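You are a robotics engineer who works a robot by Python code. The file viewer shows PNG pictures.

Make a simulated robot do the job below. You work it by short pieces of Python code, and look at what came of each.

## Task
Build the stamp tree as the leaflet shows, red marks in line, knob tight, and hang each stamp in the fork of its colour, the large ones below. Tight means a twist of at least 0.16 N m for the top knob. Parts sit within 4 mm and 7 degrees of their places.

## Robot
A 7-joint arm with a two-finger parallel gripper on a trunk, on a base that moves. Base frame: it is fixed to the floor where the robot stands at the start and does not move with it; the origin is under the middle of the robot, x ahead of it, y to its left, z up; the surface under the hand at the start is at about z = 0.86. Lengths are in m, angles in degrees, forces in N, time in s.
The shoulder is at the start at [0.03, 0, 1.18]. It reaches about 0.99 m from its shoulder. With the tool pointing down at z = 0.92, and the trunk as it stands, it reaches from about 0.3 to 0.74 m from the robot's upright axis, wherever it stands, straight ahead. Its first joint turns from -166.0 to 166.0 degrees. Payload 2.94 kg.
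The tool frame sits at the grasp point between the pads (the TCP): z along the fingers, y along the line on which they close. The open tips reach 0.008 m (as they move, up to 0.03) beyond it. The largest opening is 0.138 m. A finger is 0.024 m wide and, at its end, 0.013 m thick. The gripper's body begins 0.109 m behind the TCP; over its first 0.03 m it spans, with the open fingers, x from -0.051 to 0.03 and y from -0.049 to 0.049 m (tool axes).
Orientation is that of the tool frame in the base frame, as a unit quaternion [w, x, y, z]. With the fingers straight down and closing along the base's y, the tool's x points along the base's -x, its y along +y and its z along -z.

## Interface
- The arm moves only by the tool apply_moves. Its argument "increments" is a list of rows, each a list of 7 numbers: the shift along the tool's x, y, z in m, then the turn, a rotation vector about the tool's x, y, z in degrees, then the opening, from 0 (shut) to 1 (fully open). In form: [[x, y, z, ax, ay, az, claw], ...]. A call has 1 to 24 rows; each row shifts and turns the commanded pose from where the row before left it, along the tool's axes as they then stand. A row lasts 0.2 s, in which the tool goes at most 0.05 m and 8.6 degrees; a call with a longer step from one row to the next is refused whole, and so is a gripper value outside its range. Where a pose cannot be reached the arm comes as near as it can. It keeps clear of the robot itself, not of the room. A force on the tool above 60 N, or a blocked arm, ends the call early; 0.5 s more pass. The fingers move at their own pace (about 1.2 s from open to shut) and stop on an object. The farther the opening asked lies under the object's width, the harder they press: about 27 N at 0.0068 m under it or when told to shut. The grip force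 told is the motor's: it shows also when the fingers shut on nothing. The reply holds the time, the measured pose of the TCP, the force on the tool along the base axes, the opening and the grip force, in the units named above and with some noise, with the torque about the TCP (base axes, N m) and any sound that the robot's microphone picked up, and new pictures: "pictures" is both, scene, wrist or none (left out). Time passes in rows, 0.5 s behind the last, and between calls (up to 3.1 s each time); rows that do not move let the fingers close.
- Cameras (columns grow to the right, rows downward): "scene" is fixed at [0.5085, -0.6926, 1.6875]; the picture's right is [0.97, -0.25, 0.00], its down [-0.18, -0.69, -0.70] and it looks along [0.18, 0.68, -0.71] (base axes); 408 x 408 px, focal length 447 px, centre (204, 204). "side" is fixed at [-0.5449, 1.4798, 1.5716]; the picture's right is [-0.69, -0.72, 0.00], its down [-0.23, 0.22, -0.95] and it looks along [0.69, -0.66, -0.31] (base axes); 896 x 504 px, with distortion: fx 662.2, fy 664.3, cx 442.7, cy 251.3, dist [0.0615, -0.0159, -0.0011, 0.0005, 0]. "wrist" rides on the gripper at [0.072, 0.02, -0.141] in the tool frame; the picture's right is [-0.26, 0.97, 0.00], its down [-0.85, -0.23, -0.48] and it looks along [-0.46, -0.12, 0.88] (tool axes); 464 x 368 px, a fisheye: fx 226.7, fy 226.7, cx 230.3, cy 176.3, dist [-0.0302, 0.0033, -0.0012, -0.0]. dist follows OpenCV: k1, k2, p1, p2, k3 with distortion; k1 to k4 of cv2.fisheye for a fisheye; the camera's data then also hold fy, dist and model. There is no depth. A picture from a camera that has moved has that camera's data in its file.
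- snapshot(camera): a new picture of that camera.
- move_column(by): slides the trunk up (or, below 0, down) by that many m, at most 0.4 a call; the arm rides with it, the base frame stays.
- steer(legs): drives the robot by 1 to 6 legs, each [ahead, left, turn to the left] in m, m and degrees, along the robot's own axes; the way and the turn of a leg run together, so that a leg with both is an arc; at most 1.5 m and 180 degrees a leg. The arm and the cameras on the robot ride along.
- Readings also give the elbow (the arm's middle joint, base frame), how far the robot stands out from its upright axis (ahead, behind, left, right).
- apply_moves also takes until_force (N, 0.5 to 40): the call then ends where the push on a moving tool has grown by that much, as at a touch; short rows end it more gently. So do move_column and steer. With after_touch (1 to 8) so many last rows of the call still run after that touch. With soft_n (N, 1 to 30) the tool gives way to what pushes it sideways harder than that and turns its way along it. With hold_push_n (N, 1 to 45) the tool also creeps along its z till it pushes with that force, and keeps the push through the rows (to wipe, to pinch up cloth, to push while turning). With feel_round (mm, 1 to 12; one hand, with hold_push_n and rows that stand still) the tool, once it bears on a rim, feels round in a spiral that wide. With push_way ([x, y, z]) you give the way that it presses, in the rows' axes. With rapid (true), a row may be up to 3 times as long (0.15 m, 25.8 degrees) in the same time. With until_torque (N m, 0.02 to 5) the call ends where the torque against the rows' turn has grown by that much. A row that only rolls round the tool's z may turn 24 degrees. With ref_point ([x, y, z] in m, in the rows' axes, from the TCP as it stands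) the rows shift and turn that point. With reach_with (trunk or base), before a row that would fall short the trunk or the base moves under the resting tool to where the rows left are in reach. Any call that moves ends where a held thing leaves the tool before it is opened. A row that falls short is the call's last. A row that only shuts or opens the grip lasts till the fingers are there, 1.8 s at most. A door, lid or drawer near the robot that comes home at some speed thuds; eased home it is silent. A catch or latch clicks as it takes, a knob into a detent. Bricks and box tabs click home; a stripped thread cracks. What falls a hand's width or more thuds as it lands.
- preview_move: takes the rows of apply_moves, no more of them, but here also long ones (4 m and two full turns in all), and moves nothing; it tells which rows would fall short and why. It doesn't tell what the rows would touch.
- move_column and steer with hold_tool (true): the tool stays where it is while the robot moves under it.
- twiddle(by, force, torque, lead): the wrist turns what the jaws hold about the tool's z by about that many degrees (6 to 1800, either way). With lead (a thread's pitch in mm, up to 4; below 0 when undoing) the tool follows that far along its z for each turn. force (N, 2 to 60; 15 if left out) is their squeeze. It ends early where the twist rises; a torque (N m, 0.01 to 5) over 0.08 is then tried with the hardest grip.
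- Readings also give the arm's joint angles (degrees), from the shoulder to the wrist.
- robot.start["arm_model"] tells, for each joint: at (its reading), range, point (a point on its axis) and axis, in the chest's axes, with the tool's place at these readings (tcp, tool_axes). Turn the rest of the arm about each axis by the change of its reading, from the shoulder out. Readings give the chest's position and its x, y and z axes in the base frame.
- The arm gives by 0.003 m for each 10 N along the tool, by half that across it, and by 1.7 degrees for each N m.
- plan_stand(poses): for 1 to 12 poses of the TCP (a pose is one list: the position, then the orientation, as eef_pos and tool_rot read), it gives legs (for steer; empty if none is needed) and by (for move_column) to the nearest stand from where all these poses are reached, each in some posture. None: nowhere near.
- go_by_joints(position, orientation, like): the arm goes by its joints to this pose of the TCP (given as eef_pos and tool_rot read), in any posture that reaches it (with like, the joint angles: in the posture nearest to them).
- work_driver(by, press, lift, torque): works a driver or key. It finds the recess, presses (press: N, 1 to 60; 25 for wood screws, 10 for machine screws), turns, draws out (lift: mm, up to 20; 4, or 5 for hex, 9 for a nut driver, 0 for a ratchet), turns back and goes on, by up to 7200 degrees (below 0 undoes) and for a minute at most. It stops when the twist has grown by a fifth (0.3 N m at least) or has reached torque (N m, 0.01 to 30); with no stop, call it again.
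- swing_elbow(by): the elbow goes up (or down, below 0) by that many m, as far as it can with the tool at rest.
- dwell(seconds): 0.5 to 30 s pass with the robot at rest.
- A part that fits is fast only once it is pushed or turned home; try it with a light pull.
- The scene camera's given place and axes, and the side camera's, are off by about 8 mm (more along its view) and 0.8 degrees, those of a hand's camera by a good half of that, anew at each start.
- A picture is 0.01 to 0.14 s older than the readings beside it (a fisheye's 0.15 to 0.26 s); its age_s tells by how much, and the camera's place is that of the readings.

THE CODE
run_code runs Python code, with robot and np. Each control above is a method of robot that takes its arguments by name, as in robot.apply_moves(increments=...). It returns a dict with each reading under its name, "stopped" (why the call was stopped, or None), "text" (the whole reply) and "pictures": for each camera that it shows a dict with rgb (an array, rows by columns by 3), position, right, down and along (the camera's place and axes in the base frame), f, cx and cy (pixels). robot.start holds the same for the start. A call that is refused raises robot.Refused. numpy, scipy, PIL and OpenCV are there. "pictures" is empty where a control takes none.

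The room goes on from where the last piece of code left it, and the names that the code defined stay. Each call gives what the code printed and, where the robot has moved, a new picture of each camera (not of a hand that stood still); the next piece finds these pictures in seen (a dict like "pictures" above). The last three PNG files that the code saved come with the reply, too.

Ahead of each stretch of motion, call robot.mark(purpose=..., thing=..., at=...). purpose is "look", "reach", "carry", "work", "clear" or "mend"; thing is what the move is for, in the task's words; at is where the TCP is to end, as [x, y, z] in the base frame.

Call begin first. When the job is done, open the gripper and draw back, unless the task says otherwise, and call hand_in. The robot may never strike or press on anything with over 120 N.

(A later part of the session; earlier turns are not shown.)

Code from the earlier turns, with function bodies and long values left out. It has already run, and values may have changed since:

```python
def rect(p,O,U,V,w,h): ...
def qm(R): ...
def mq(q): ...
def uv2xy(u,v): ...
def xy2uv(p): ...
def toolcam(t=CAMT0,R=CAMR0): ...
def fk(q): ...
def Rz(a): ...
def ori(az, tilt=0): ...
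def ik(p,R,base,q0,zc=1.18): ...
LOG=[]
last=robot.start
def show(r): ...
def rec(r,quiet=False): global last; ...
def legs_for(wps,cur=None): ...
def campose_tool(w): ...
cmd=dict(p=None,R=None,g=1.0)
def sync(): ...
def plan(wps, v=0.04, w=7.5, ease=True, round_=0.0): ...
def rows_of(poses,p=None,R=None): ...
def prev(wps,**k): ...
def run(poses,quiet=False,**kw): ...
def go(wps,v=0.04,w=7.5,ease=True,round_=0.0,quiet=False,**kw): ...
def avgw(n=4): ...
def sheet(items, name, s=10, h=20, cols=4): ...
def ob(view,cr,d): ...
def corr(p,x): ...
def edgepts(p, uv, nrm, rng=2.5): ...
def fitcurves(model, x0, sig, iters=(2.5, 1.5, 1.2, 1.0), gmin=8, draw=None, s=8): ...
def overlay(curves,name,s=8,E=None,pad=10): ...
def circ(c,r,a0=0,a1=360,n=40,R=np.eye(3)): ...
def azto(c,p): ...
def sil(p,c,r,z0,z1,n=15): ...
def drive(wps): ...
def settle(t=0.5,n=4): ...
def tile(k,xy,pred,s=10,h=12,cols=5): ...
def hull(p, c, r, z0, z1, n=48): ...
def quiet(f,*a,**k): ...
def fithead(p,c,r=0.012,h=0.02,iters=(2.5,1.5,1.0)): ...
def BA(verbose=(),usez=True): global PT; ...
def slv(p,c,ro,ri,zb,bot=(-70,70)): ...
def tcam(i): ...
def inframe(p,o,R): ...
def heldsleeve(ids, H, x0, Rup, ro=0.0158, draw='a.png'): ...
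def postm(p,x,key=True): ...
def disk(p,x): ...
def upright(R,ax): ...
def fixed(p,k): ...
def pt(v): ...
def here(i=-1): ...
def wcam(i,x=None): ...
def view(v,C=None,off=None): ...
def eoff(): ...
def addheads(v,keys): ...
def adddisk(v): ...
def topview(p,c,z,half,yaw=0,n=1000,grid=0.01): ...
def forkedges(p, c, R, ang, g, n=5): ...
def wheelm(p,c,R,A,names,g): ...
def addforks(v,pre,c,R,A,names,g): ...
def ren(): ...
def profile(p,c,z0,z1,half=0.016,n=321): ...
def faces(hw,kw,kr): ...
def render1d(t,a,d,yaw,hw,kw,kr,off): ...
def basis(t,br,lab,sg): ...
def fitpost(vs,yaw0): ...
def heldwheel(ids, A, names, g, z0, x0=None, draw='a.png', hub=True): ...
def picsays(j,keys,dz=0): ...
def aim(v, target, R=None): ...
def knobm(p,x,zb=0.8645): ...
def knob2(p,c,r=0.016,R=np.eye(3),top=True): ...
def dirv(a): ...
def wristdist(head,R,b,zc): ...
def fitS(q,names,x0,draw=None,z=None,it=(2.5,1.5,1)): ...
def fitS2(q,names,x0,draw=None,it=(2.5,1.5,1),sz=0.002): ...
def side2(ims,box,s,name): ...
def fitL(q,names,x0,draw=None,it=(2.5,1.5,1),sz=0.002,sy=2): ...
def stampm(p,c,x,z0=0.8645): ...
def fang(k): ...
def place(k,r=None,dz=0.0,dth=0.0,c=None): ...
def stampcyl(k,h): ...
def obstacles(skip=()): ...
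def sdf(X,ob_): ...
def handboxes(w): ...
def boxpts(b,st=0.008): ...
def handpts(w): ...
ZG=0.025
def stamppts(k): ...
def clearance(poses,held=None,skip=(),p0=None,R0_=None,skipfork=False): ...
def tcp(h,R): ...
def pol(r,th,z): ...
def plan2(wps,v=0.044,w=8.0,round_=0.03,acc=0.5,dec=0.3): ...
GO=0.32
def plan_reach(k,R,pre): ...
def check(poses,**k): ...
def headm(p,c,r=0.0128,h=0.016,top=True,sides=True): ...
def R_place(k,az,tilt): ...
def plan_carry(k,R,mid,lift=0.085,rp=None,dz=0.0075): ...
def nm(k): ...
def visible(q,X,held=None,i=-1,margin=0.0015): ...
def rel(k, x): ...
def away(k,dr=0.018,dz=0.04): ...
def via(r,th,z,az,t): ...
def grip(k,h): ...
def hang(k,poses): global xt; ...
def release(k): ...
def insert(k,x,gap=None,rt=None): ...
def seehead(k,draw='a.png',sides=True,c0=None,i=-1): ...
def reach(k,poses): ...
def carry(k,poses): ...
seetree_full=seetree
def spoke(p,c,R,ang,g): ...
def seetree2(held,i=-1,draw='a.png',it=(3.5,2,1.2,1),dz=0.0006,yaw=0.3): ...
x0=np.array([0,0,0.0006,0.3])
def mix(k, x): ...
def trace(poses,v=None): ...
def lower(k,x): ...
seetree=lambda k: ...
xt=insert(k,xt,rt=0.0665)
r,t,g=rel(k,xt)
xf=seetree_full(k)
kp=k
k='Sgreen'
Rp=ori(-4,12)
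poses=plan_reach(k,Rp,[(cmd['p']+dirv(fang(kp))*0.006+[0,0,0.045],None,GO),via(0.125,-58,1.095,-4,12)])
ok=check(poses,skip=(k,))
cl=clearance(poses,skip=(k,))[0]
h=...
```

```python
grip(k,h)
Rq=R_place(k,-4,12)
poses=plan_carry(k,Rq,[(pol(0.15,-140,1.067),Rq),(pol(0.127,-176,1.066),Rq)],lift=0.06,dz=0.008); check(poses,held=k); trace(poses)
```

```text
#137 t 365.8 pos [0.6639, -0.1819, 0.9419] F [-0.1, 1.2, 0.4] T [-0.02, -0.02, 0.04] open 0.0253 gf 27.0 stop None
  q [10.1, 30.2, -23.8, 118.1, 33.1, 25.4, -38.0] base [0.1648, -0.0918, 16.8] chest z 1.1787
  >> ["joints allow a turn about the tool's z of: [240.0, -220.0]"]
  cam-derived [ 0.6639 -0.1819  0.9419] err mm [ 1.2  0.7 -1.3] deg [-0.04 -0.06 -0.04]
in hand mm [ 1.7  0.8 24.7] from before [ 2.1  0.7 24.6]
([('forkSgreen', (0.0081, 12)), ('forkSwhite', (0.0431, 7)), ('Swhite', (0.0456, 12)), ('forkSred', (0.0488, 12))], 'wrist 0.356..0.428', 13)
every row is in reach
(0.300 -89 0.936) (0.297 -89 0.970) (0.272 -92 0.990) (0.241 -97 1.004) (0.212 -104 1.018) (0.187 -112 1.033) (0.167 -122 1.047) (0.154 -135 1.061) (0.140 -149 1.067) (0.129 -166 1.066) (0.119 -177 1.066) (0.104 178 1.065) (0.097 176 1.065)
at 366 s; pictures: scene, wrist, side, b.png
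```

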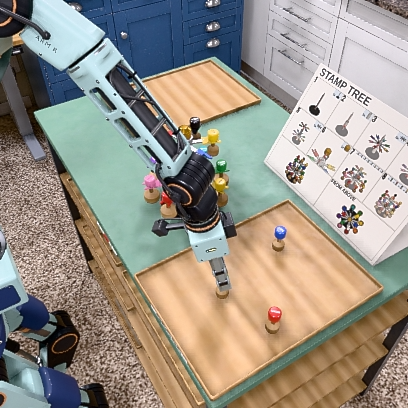

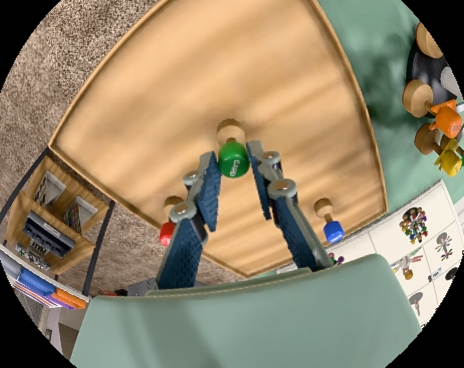

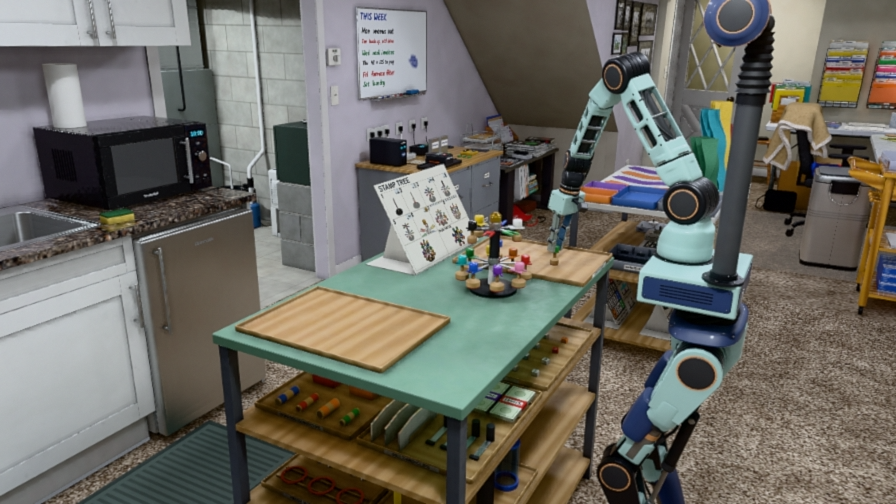

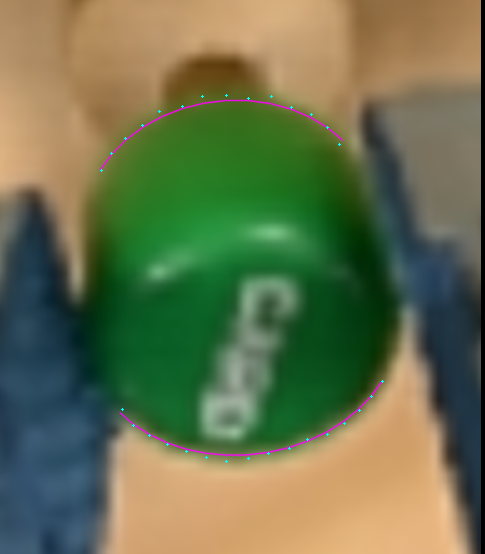

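```python
seetree=seetree2
xt=carry(k,poses); print('map',rel(k,x0).round(1),'mix',rel(k,mix(k,xt)).round(1)); xf=seetree_full(k,draw='b.png'); print('full',rel(k,xf).round(1))
```

```text
#138 t 368.9 pos [0.5607, 0.1241, 1.0913] F [-0.4, 0.1, -1.2] T [-0.04, 0.02, 0.03] open 0.0253 gf 27.1 stop None
  q [-35.7, 5.7, -19.3, 120.2, -7.6, 45.1, 42.3] base [0.1648, -0.0918, 16.8] chest z 1.1787
  >> ['mean force: [0.12, 0.22, -0.16]', "joints allow a turn about the tool's z of: [130.0, -210.0]"]
  cam-derived [0.5607 0.1241 1.0913] err mm [ 0.3 -1.1  1.5] deg [ 0.    0.   -0.04]
tree shift mm [ 3.8 -0.7  0.6] pts 85 own 16
in hand now [ 1.9  0.4 24.6] assumed [ 1.9  0.4 24.6]
r,t,gap [100.4   0.2   8.9]
map [96.6  0.6  8.9] mix [97.7  0.2  8.9]
tree shift mm [ 0.3 -0.1  3.4] yaw 0.06 pts 120
full [96.9  1.   6.2]
at 369 s; pictures: scene, wrist, side, a.png, c.png, b.png
```

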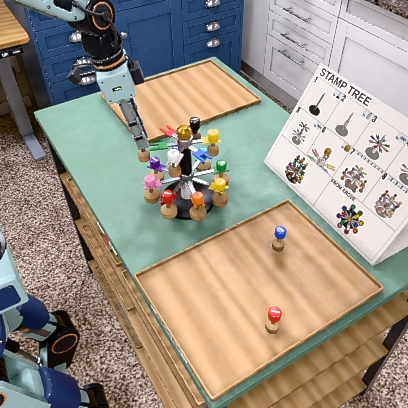

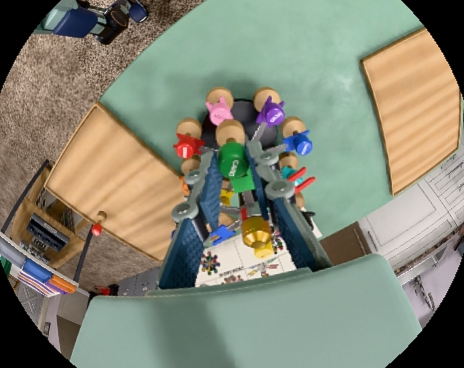

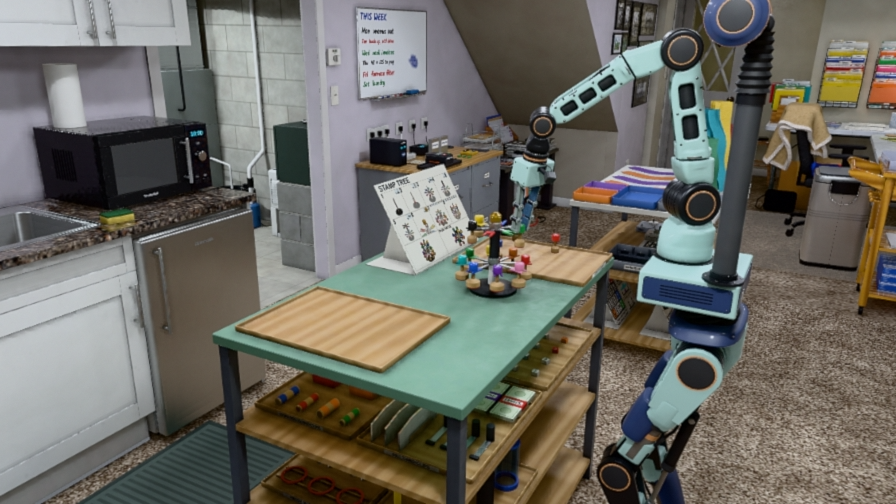

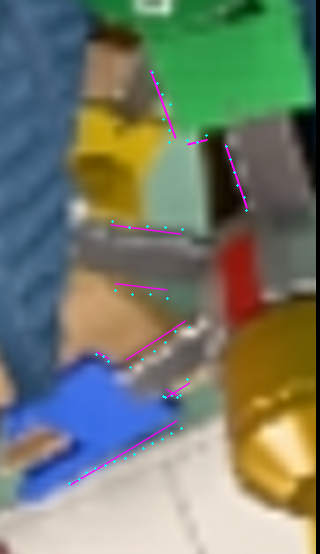

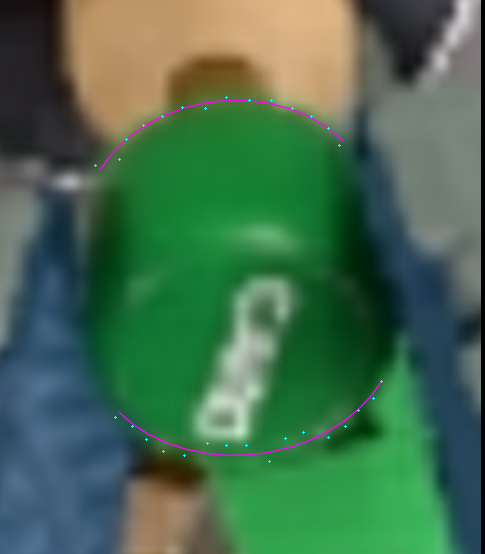

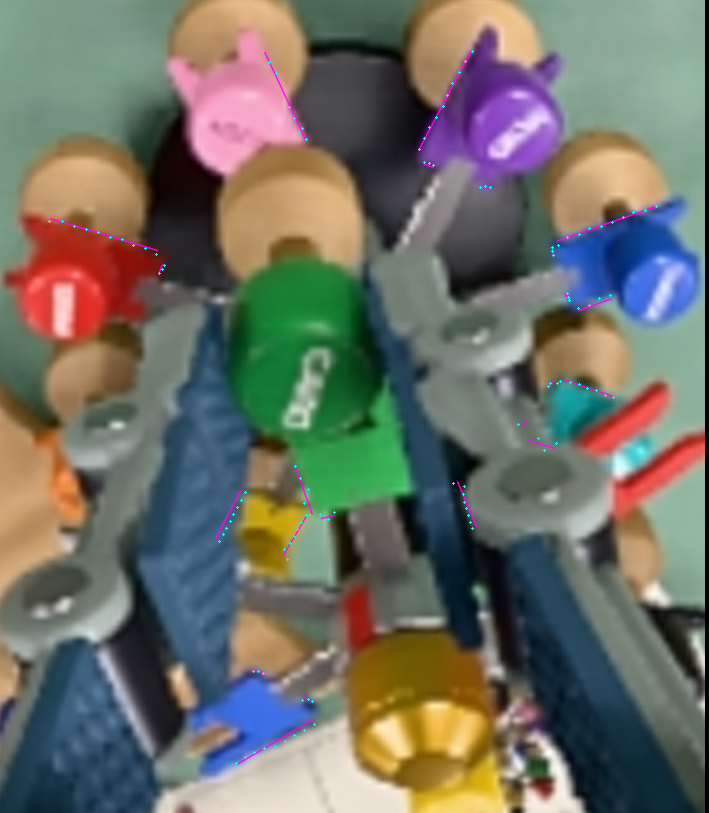

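```python
xm=np.array([0.0,0.0,0.0012,0.3]); print(rel(k,xm))
seetree=lambda k: seetree_full(k)
xt=insert(k,xm,rt=0.0668); r,t,g=rel(k,xm); print('map',r,t,g)
side2([LOG[122]['w'],LOG[-1]['w']],(195,120,275,200),7,'b.png')
assert not last['stopped'] and abs(r-66)<4 and abs(t)<2.2
res=lower(k,xm); avgw(4); side2([LOG[122]['w'],LOG[-1]['w']],(195,120,275,200),7,'b.png')
```

```text
[96.5763  0.6017  8.3167]
#139 t 370.7 pos [0.5915, 0.1227, 1.0912] F [1.0, 0.9, 0.6] T [0.01, -0.04, -0.03] open 0.0253 gf 26.5 stop None
  q [-33.0, 9.4, -19.9, 115.9, -4.9, 45.5, 37.5] base [0.1648, -0.0918, 16.8] chest z 1.1787
  >> ["joints allow a turn about the tool's z of: [140.0, -210.0]"]
  cam-derived [0.5915 0.1227 1.0912] err mm [ 1.4 -1.   1.4] deg [-0.01  0.    0.08]
tree shift mm [ 2.4 -0.3  1.7] yaw 0.15 pts 111
r,t,gap [68.2 -0.1  7.7]
map 65.7536567206563 -0.12474628494018157 8.216611761126869
#140 t 372.6 pos [0.589, 0.1229, 1.0831] F [0.1, 0.5, 0.0] T [-0.01, -0.01, -0.02] open 0.0253 gf 26.4 stop stopped in row 8: the force on the tool changed by as much as was asked; the commanded pose now lies on the row's line, as far along as the tool got
  q [-32.9, 10.1, -19.8, 116.7, -4.8, 44.0, 37.6] base [0.1649, -0.0918, 16.8] chest z 1.1787
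  >> ["joints allow a turn about the tool's z of: [190.0, -220.0]", "stopped in row 8: the force on the tool changed by as much as was asked; the commanded pose now lies on the row's line, as far along as the tool got"]
  cam-derived [0.589  0.1229 1.0831] err mm [-1.1 -0.8  7. ] deg [-0.01  0.    0.08]
r,t,gap [68.3 -0.2  0.1]
at 373 s; pictures: scene, wrist, side, a.png, b.png
```

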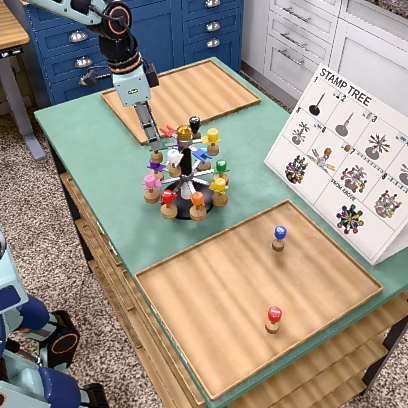

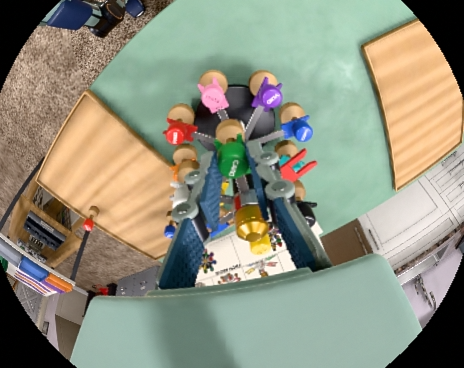

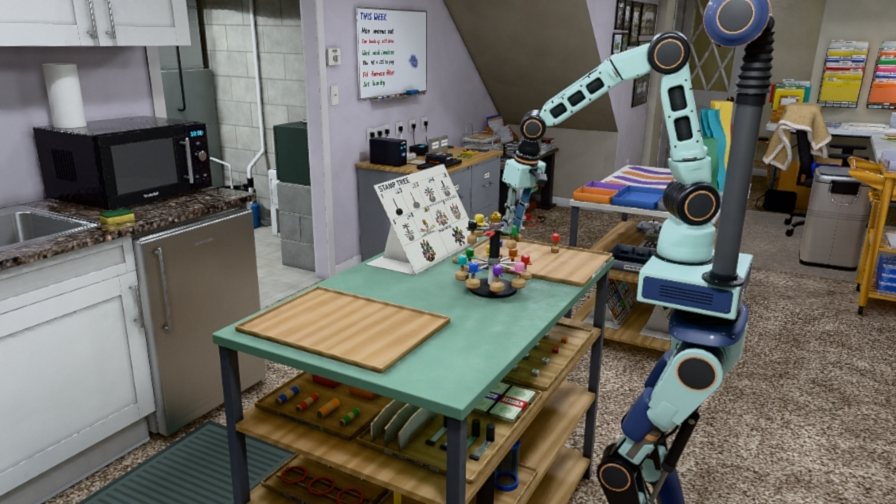

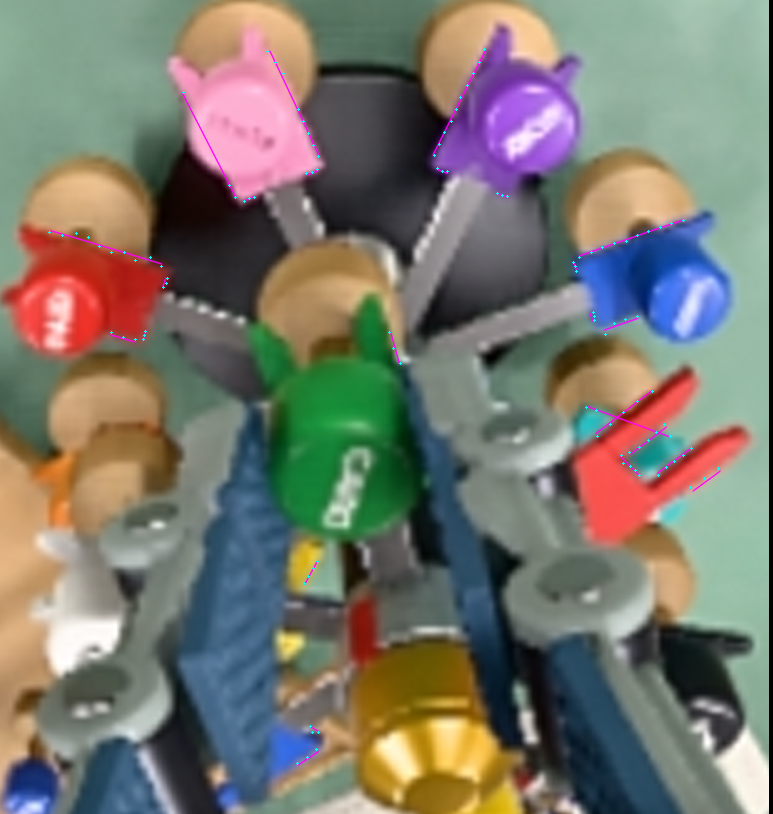

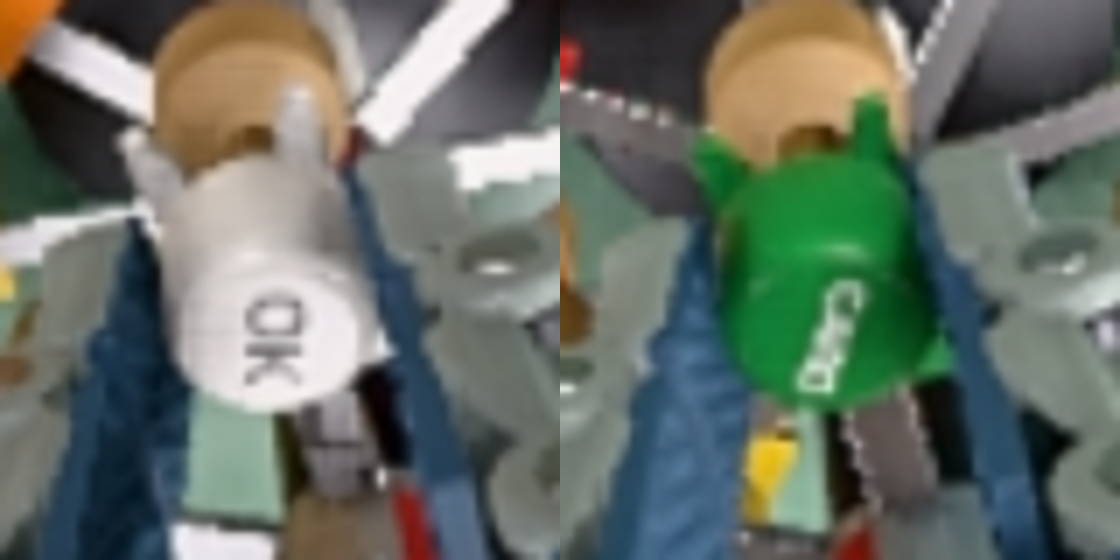

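```python
release(k)
kp=k;k='Sblue'; Rp=ori(-64,12)
poses=plan_reach(k,Rp,[(cmd['p']+dirv(fang(kp))*0.012+[0,0,0.05],None,GO),via(0.105,228,1.112,-20,12),via(0.15,282,1.075,-42,12)]); ok=check(poses,skip=(k,)); trace(poses,np.array([0,0,ZG]))
cl=clearance(poses,skip=(k,))[0]; print(clearance(poses[2:],skip=(k,),p0=poses[1][0],R0_=poses[1][1]))
```

```text
F [0.4, 0.8, -0.6] open 0.044
([('Sgreen', (0.0093, 0)), ('forkSgreen', (0.016, 0)), ('Swhite', (0.0182, 0)), ('forkSwhite', (0.0253, 0))], 'wrist 0.432..0.609', 14)
every row is in reach
(0.071 176 1.078) (0.077 -177 1.106) (0.084 -151 1.110) (0.101 -130 1.110) (0.108 -109 1.099) (0.125 -91 1.087) (0.149 -78 1.073) (0.172 -68 1.050) (0.197 -61 1.025) (0.225 -56 1.001) (0.252 -52 0.975) (0.265 -51 0.947) (0.269 -51 0.926) (0.271 -51 0.917) 
([('Swhite', (0.0231, 2)), ('Sgreen', (0.0322, 0)), ('forkSblue', (0.0322, 4)), ('forkSwhite', (0.044, 2))], 'wrist 0.432..0.609', 12)
at 373 s; pictures: scene, wrist, side, b.png
```

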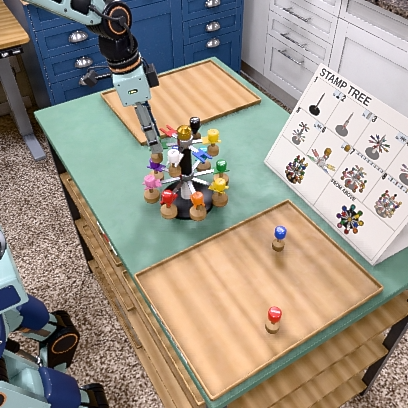

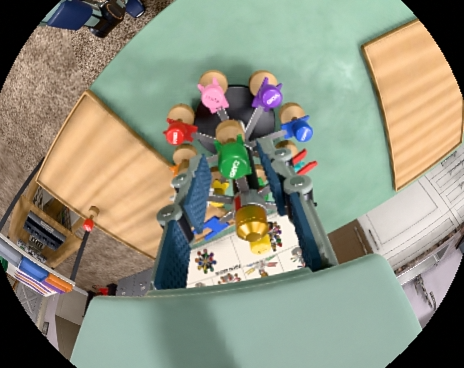

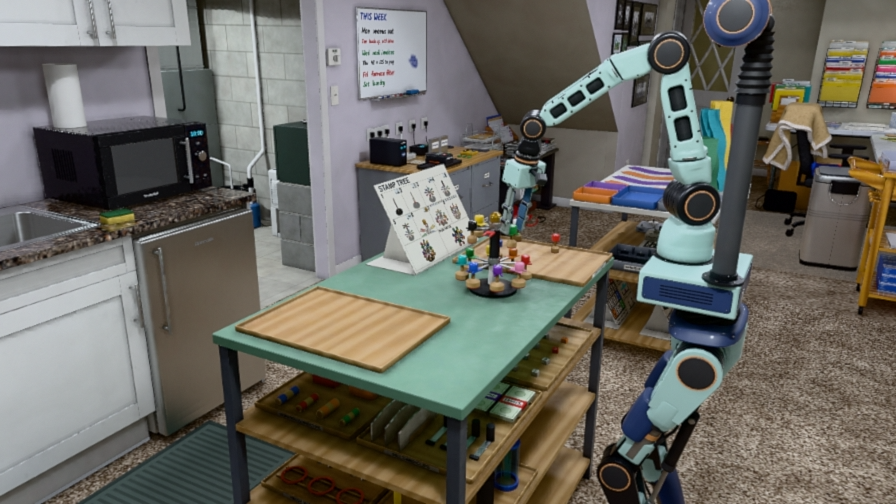

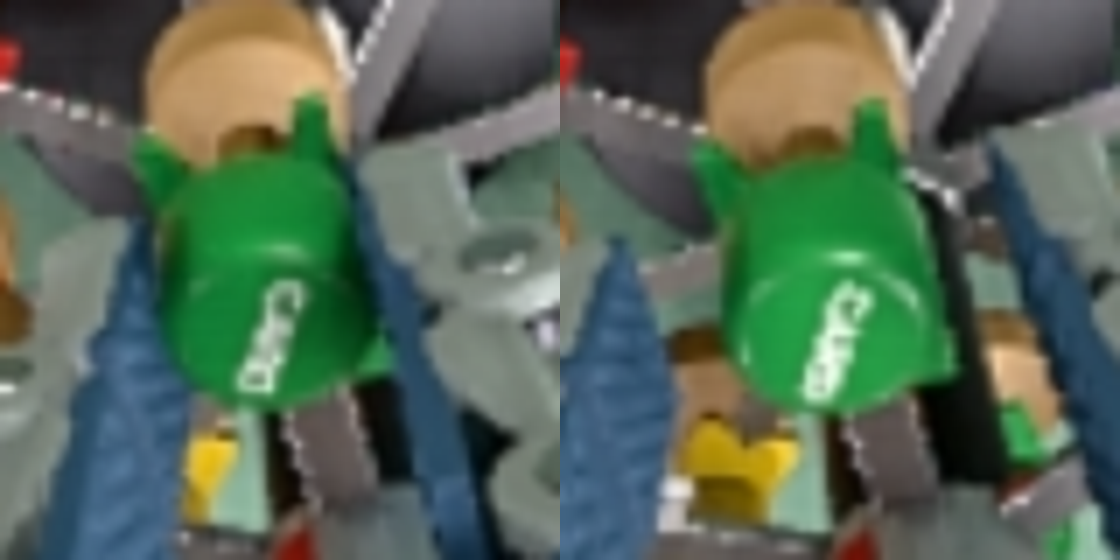

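```python
h=reach(k,poses)
```

```text
#142 t 376.7 pos [0.8299, -0.0881, 0.941] F [0.0, 0.6, 0.9] T [0.0, 0.0, 0.01] open 0.044 gf 0.0 stop None
  q [-2.8, 54.3, -27.3, 73.4, 14.0, 51.5, 59.5] base [0.1648, -0.0918, 16.8] chest z 1.1787
  >> ['mean force: [-0.37, -0.11, -0.28]', "joints allow a turn about the tool's z of: [130.0, -270.0]"]
  cam-derived [ 0.8299 -0.0881  0.941 ] err mm [ 2.9  0.7 -0.9] deg [ 0.18 -0.02  0.05]
head seen [ 0.8296 -0.0921  0.9174] vs map mm [0.4 1.4 0. ] in tool mm [ 1.5 -2.1 23.8]
at 377 s; pictures: scene, wrist, side, a.png
```

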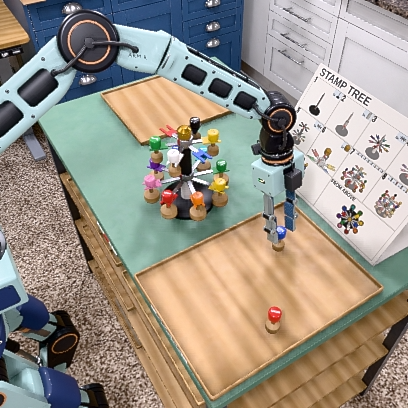

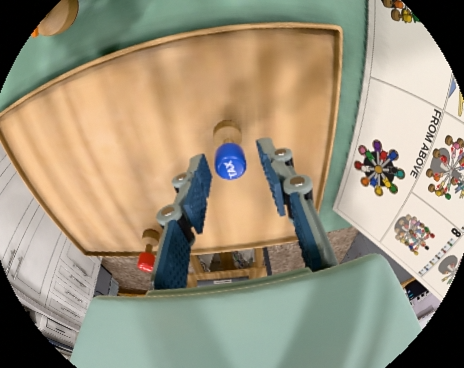

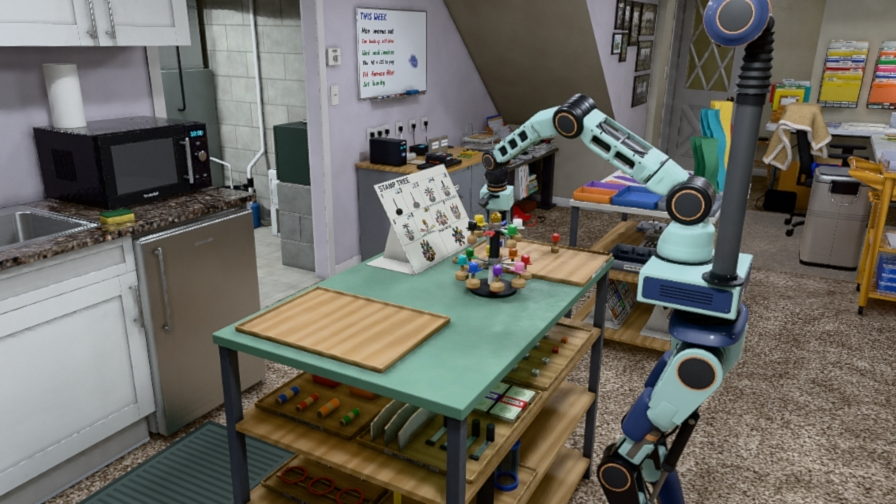

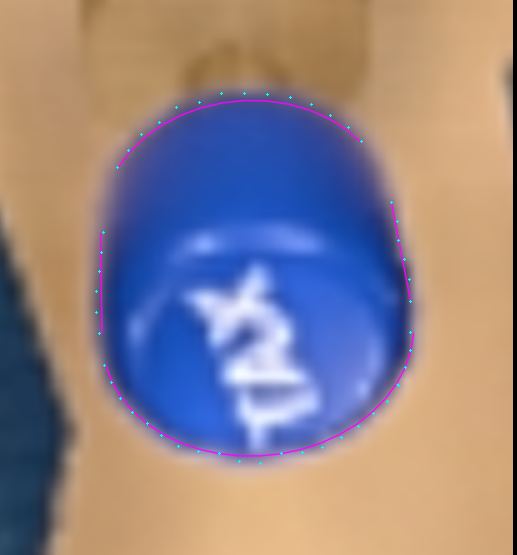

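```python
grip(k,h)
Rq=R_place(k,-64,12)
poses=plan_carry(k,Rq,[(pol(0.145,-63,1.066),Rq)],lift=0.055,dz=0.007); ok=check(poses,held=k); trace(poses)
cl=clearance(poses,held=k)[0]
if ok and cl[0][1][0]>0.0065 and cl[1][1][0]>0.02: xt=carry(k,poses); print('map',rel(k,x0).round(1))
```

```text
#143 t 377.4 pos [0.8277, -0.0891, 0.9405] F [0.4, 0.1, 0.3] T [0.03, 0.01, -0.01] open 0.0255 gf 27.4 stop None
  q [-3.0, 53.9, -27.3, 74.2, 14.0, 51.1, 59.4] base [0.1648, -0.0918, 16.8] chest z 1.1787
  >> ["joints allow a turn about the tool's z of: [130.0, -270.0]"]
  cam-derived [ 0.8277 -0.0891  0.9405] err mm [ 2.4  0.5 -1.3] deg [ 0.18 -0.02  0.05]
in hand mm [ 0.9  0.3 23.4] from before [ 1.3  0.4 23.3]
([('forkSblue', (0.007, 8)), ('Swhite', (0.0396, 8)), ('Syellow', (0.0399, 8)), ('Lorange', (0.0487, 8))], 'wrist 0.537..0.611', 9)
every row is in reach
(0.270 -51 0.935) (0.266 -51 0.968) (0.241 -53 0.994) (0.210 -55 1.017) (0.180 -58 1.040) (0.150 -61 1.060) (0.124 -63 1.066) (0.105 -64 1.065) (0.097 -64 1.064) 
#144 t 379.7 pos [0.6989, 0.0345, 1.0859] F [-0.3, 0.7, -1.2] T [-0.01, 0.04, 0.01] open 0.0255 gf 26.7 stop None
  q [-26.8, 28.3, -33.2, 93.7, 4.0, 59.8, 76.1] base [0.1649, -0.0918, 16.8] chest z 1.1787
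  >> ['mean force: [-0.38, -0.16, -0.22]', "joints allow a turn about the tool's z of: [140.0, -270.0]"]
  cam-derived [0.6989 0.0345 1.0859] err mm [-1.6  0.5 -1.5] deg [-0.17  0.36 -0.15]
tree shift mm [0.7 1.5 0.5] yaw 0.25 pts 149
in hand now [ 0.9  0.7 23.4] assumed [ 1.1  0.4 23.4]
r,t,gap [96.9 -3.1  5. ]
map [95.8 -1.9  4.9]
at 380 s; pictures: scene, wrist, side, b.png, a.png, c.png
```

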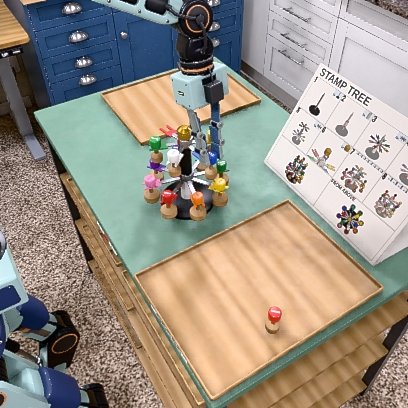

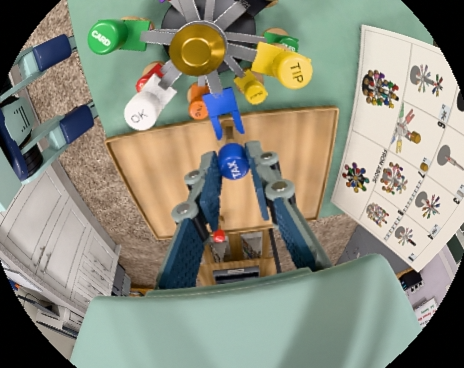

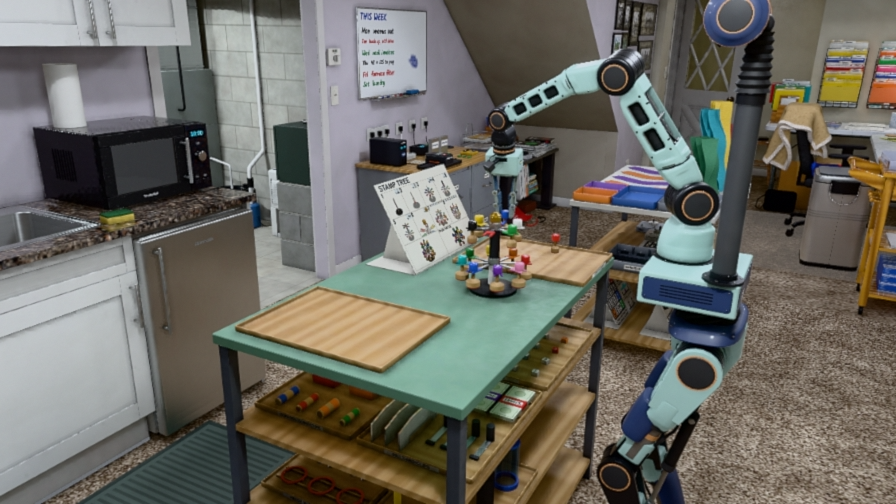

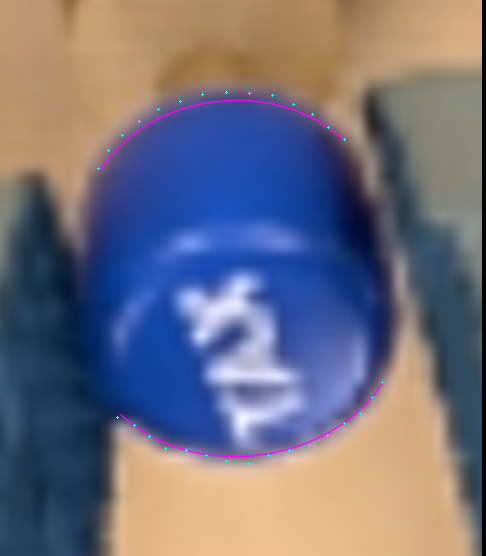

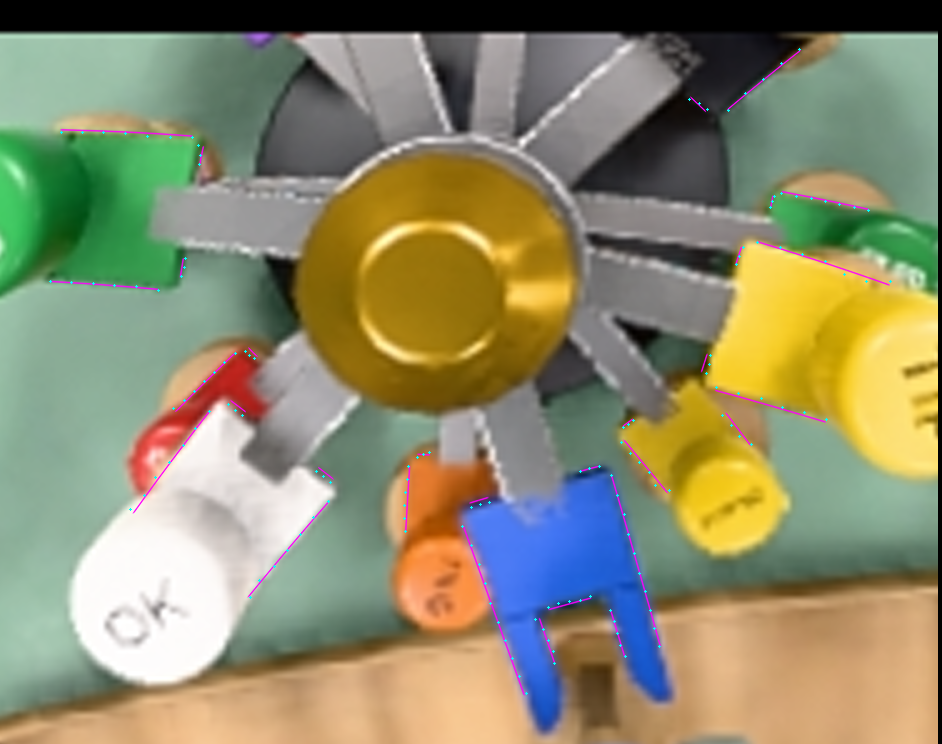

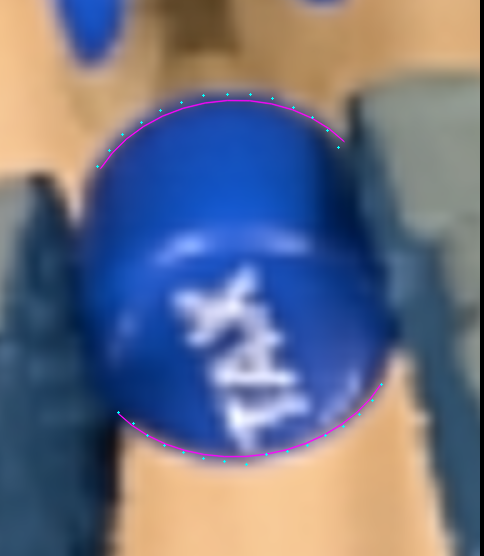

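```python
xt=insert(k,xt,rt=0.0665); r,t,g=rel(k,xt); print('map',rel(k,x0).round(1))
assert not last['stopped'] and abs(r-66)<4 and abs(t)<2.2
res=lower(k,xt); avgw(4); xf=seetree_full(k); print('now',rel(k,xf).round(1))
```

```text
#145 t 381.5 pos [0.687, 0.063, 1.0863] F [-0.5, -0.9, 0.5] T [0.02, -0.03, -0.04] open 0.0255 gf 27.3 stop None
  q [-30.0, 28.2, -32.7, 93.8, 3.6, 60.3, 79.7] base [0.1648, -0.0918, 16.8] chest z 1.1787
  >> ["joints allow a turn about the tool's z of: [130.0, -280.0]"]
  cam-derived [0.687  0.063  1.0863] err mm [-2.6  0.5 -1.1] deg [-0.07  0.3  -0.14]
tree shift mm [-0.2  1.5  1.1] yaw 0.17 pts 190
r,t,gap [66.4 -0.3  4.8]
map [65.  -0.   5.3]
#146 t 383.0 pos [0.6883, 0.0615, 1.0808] F [0.1, 0.2, 0.3] T [0.03, 0.01, -0.03] open 0.0255 gf 26.8 stop stopped in row 6: the force on the tool changed by as much as was asked; the commanded pose now lies on the row's line, as far along as the tool got
  q [-29.9, 28.6, -32.6, 94.2, 3.8, 59.6, 79.7] base [0.1649, -0.0918, 16.8] chest z 1.1787
  >> ["joints allow a turn about the tool's z of: [130.0, -300.0]", "stopped in row 6: the force on the tool changed by as much as was asked; the commanded pose now lies on the row's line, as far along as the tool got"]
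  cam-derived [0.6883 0.0615 1.0808] err mm [-1.3 -1.   3.7] deg [-0.07  0.3  -0.14]
r,t,gap [68.4  0.2 -0.7]
tree shift mm [ 1.  -0.8  1.4] yaw 0.25 pts 180
now [65.7 -0.1 -1. ]
at 383 s; pictures: scene, wrist, side, a.png
```

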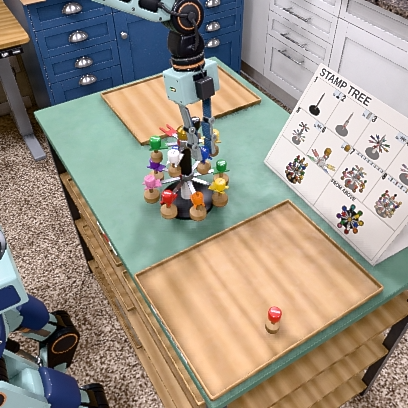

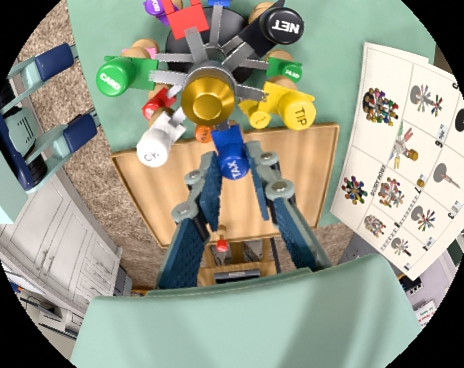

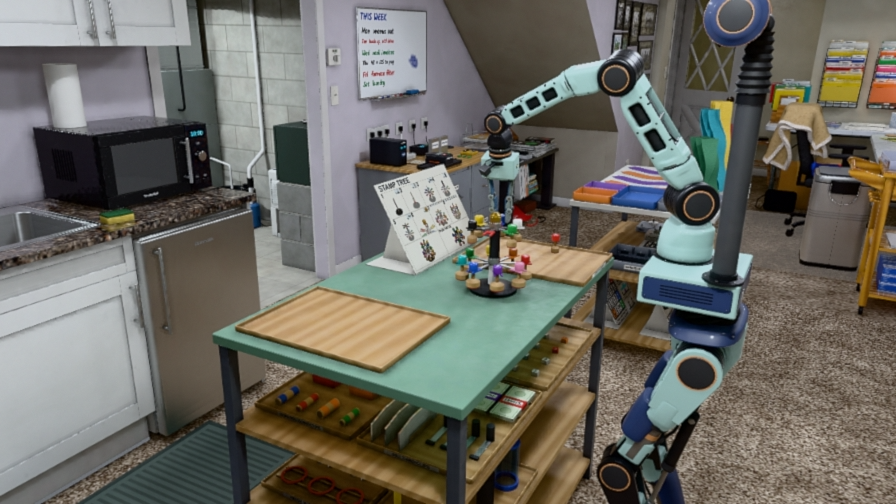

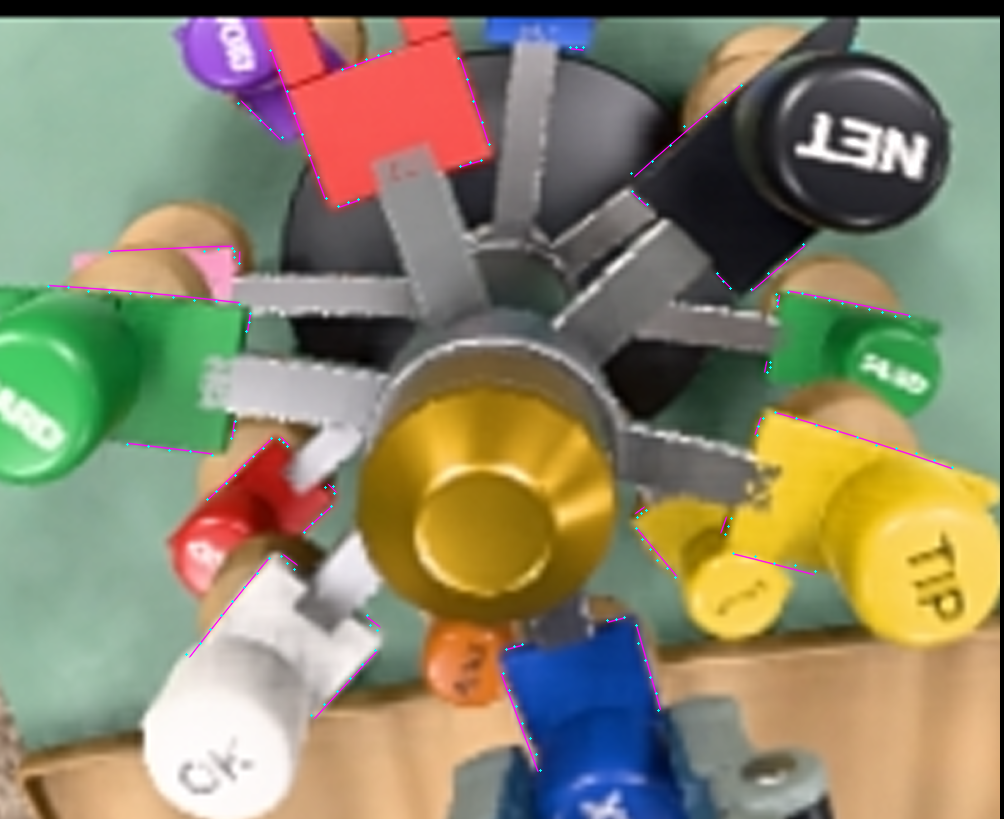

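```python
release(k); iblue=len(LOG)-1
kp=k;k='Sred'; Rp=ori(-64,12)
poses=plan_reach(k,Rp,[(cmd['p']+dirv(fang(kp))*0.018+[0,0,0.04],None,GO),via(0.16,-70,1.085,-64,12)]); ok=check(poses,skip=(k,)); trace(poses,np.array([0,0,ZG]))
cl=clearance(poses,skip=(k,))[0]
if ok and cl[0][1][0]>0.0065 and last['opening']>0.04: h=reach(k,poses)
```

```text
F [0.6, -0.6, -0.4] open 0.0443
([('Sblue', (0.0093, 0)), ('forkSblue', (0.0138, 0)), ('Syellow', (0.0171, 0)), ('Swhite', (0.0178, 0))], 'wrist 0.523..0.547', 13)
every row is in reach
(0.076 -64 1.073) (0.099 -66 1.093) (0.138 -69 1.088) (0.176 -71 1.077) (0.213 -74 1.060) (0.249 -75 1.043) (0.286 -77 1.025) (0.323 -77 1.008) (0.360 -78 0.991) (0.394 -79 0.972) (0.407 -79 0.946) (0.411 -79 0.926) (0.413 -78 0.917) 
#148 t 386.9 pos [0.7407, -0.2798, 0.9408] F [0.1, -0.9, -0.4] T [0.01, -0.02, 0.03] open 0.0443 gf 0.0 stop None
  q [14.1, 44.7, -26.8, 92.3, 15.6, 38.9, 36.8] base [0.1648, -0.0918, 16.8] chest z 1.1787
  >> ['mean force: [-0.25, 0.03, -0.37]', "joints allow a turn about the tool's z of: [170.0, -260.0]"]
  cam-derived [ 0.7407 -0.2798  0.9408] err mm [ 0.3  1.7 -1.1] deg [ 0.15 -0.28  0.01]
head seen [ 0.7422 -0.2837  0.9174] vs map mm [-0.5  2.5  0. ] in tool mm [ 0.8 -0.5 23.7]
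at 387 s; pictures: scene, wrist, side, b.png, a.png
```

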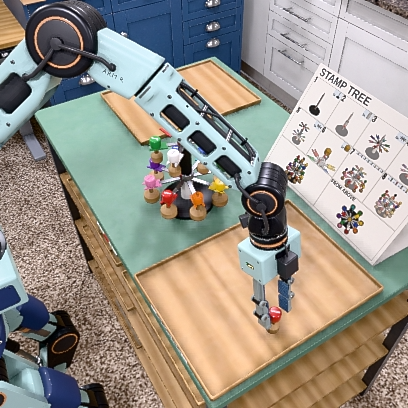

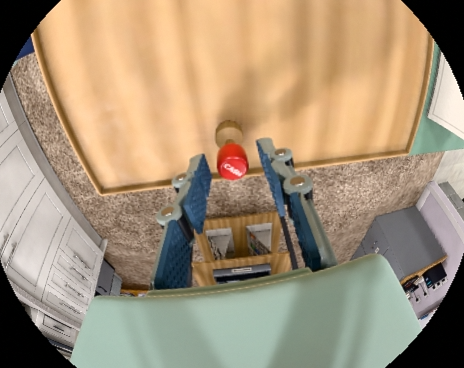

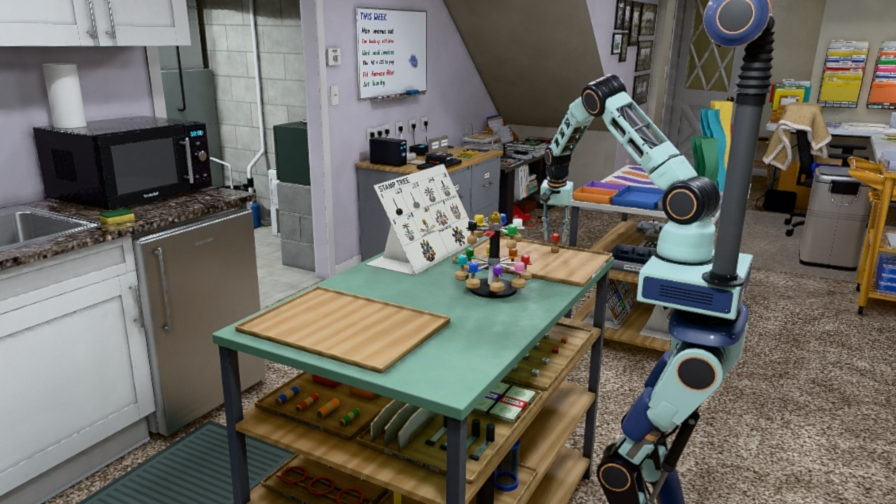

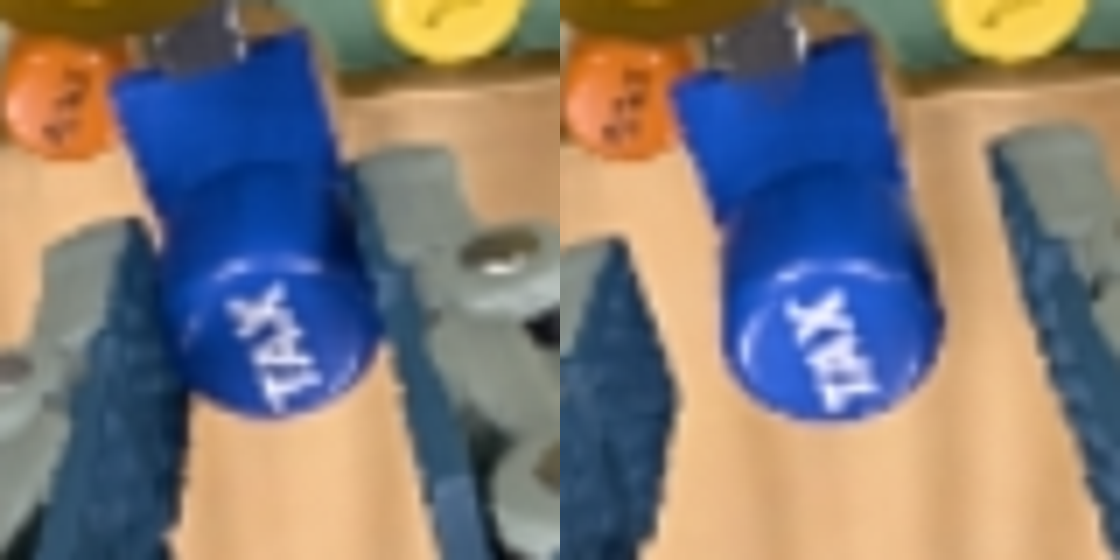

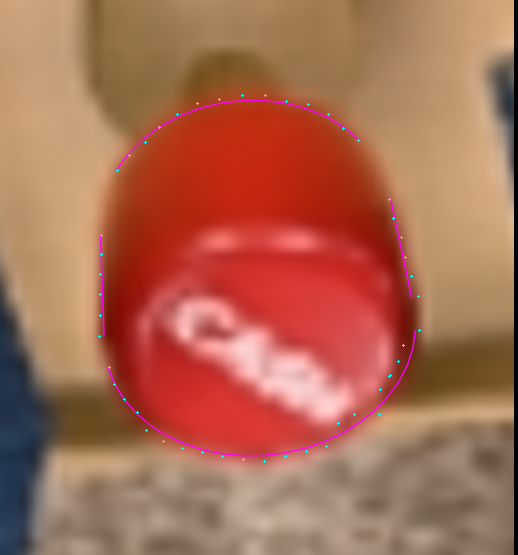

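```python
grip(k,h)
Rq=R_place(k,-64,12)
poses=plan_carry(k,Rq,[(pol(0.158,-140,1.067),Rq),(pol(0.15,170,1.067),Rq),(pol(0.13,125,1.066),Rq)],lift=0.06,dz=0.0075); check(poses,held=k); trace(poses)
```

```text
#149 t 388.1 pos [0.7399, -0.2803, 0.9392] F [-0.6, 0.7, 1.3] T [0.03, 0.02, 0.02] open 0.0254 gf 26.3 stop None
  q [14.1, 44.7, -26.8, 92.4, 15.6, 38.8, 36.8] base [0.1648, -0.0918, 16.8] chest z 1.1787
  >> ["joints allow a turn about the tool's z of: [170.0, -260.0]"]
  cam-derived [ 0.7399 -0.2803  0.9392] err mm [ 0.1  1.5 -2.7] deg [ 0.15 -0.28  0.01]
in hand mm [ 0.4  0.5 22.2] from before [ 0.6  0.4 22.2]
([('forkSred', (0.0053, 18)), ('forkSgreen', (0.0328, 12)), ('Sgreen', (0.0334, 13)), ('forkSwhite', (0.0454, 11))], 'wrist 0.395..0.550', 19)
every row is in reach
(0.410 -79 0.937) (0.405 -79 0.971) (0.375 -81 0.987) (0.338 -84 0.998) (0.302 -87 1.008) (0.268 -92 1.018) (0.236 -98 1.029) (0.207 -105 1.039) (0.183 -115 1.050) (0.166 -127 1.060) (0.154 -141 1.068) (0.142 -157 1.070) (0.140 -174 1.070) (0.145 170 1.070) (0.133 154 1.069) (0.128 136 1.069) (0.120 124 1.068) (0.105 118 1.066) (0.097 116 1.065)
at 388 s; pictures: scene, wrist, side, b.png
```

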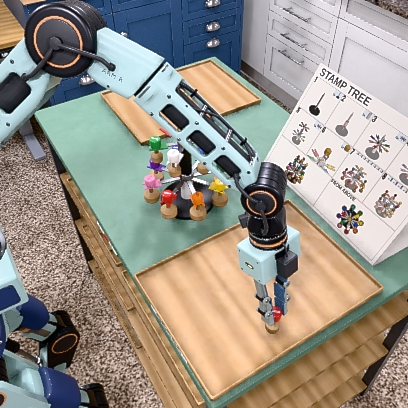

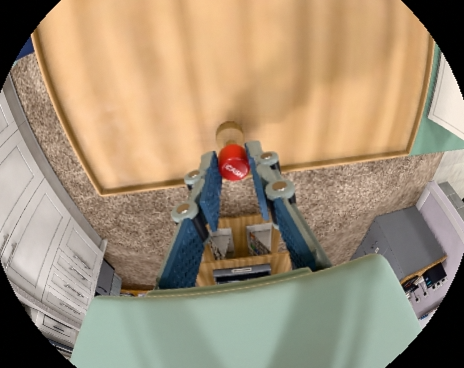

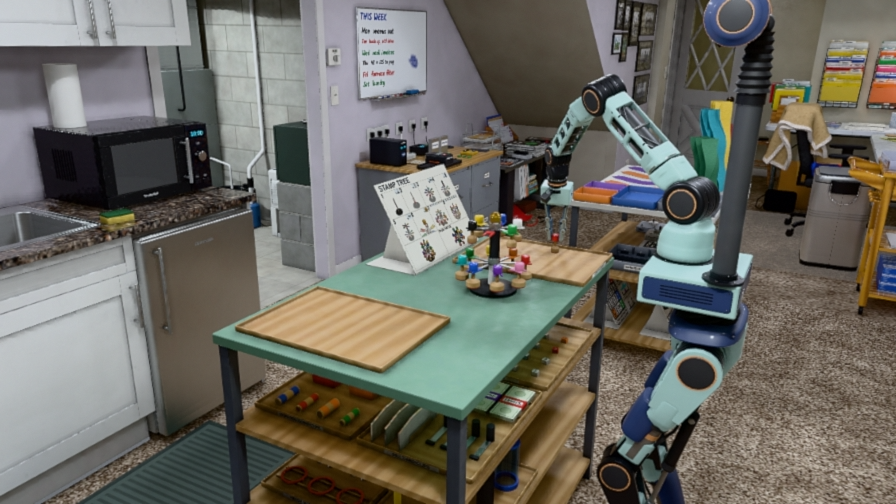

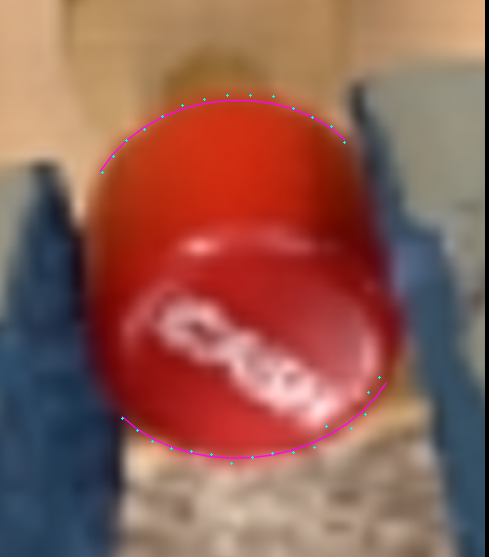

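```python
seetree=seetree2
xt=carry(k,poses); print('map',rel(k,x0).round(1),'mix',rel(k,mix(k,xt)).round(1)); xf=seetree_full(k,draw='b.png'); print('full',rel(k,xf).round(1))
```

```text
#150 t 392.4 pos [0.6175, 0.2083, 1.0873] F [0.7, 0.4, -0.8] T [0.03, 0.02, 0.01] open 0.0254 gf 27.3 stop None
  q [-41.3, 28.7, -23.9, 90.4, -0.6, 65.0, 101.0] base [0.1648, -0.0918, 16.8] chest z 1.1787
  >> ['mean force: [0.2, -0.01, -0.35]', "joints allow a turn about the tool's z of: [120.0, -310.0]"]
  cam-derived [0.6175 0.2083 1.0873] err mm [ 1.5 -0.7  0.7] deg [-0.    0.    0.01]
tree shift mm [ 2.5 -1.7  0.6] pts 95 own 22
in hand now [ 0.6  0.4 22.1] assumed [ 0.5  0.4 22.2]
r,t,gap [98.2 -0.1  7.6]
map [95.7 -1.5  7.6] mix [96.4 -0.   7.6]
tree shift mm [ 2.8 -1.3  0.9] yaw 0.43 pts 100
full [98.1  0.2  7.3]
at 392 s; pictures: scene, wrist, side, a.png, c.png, b.png
```

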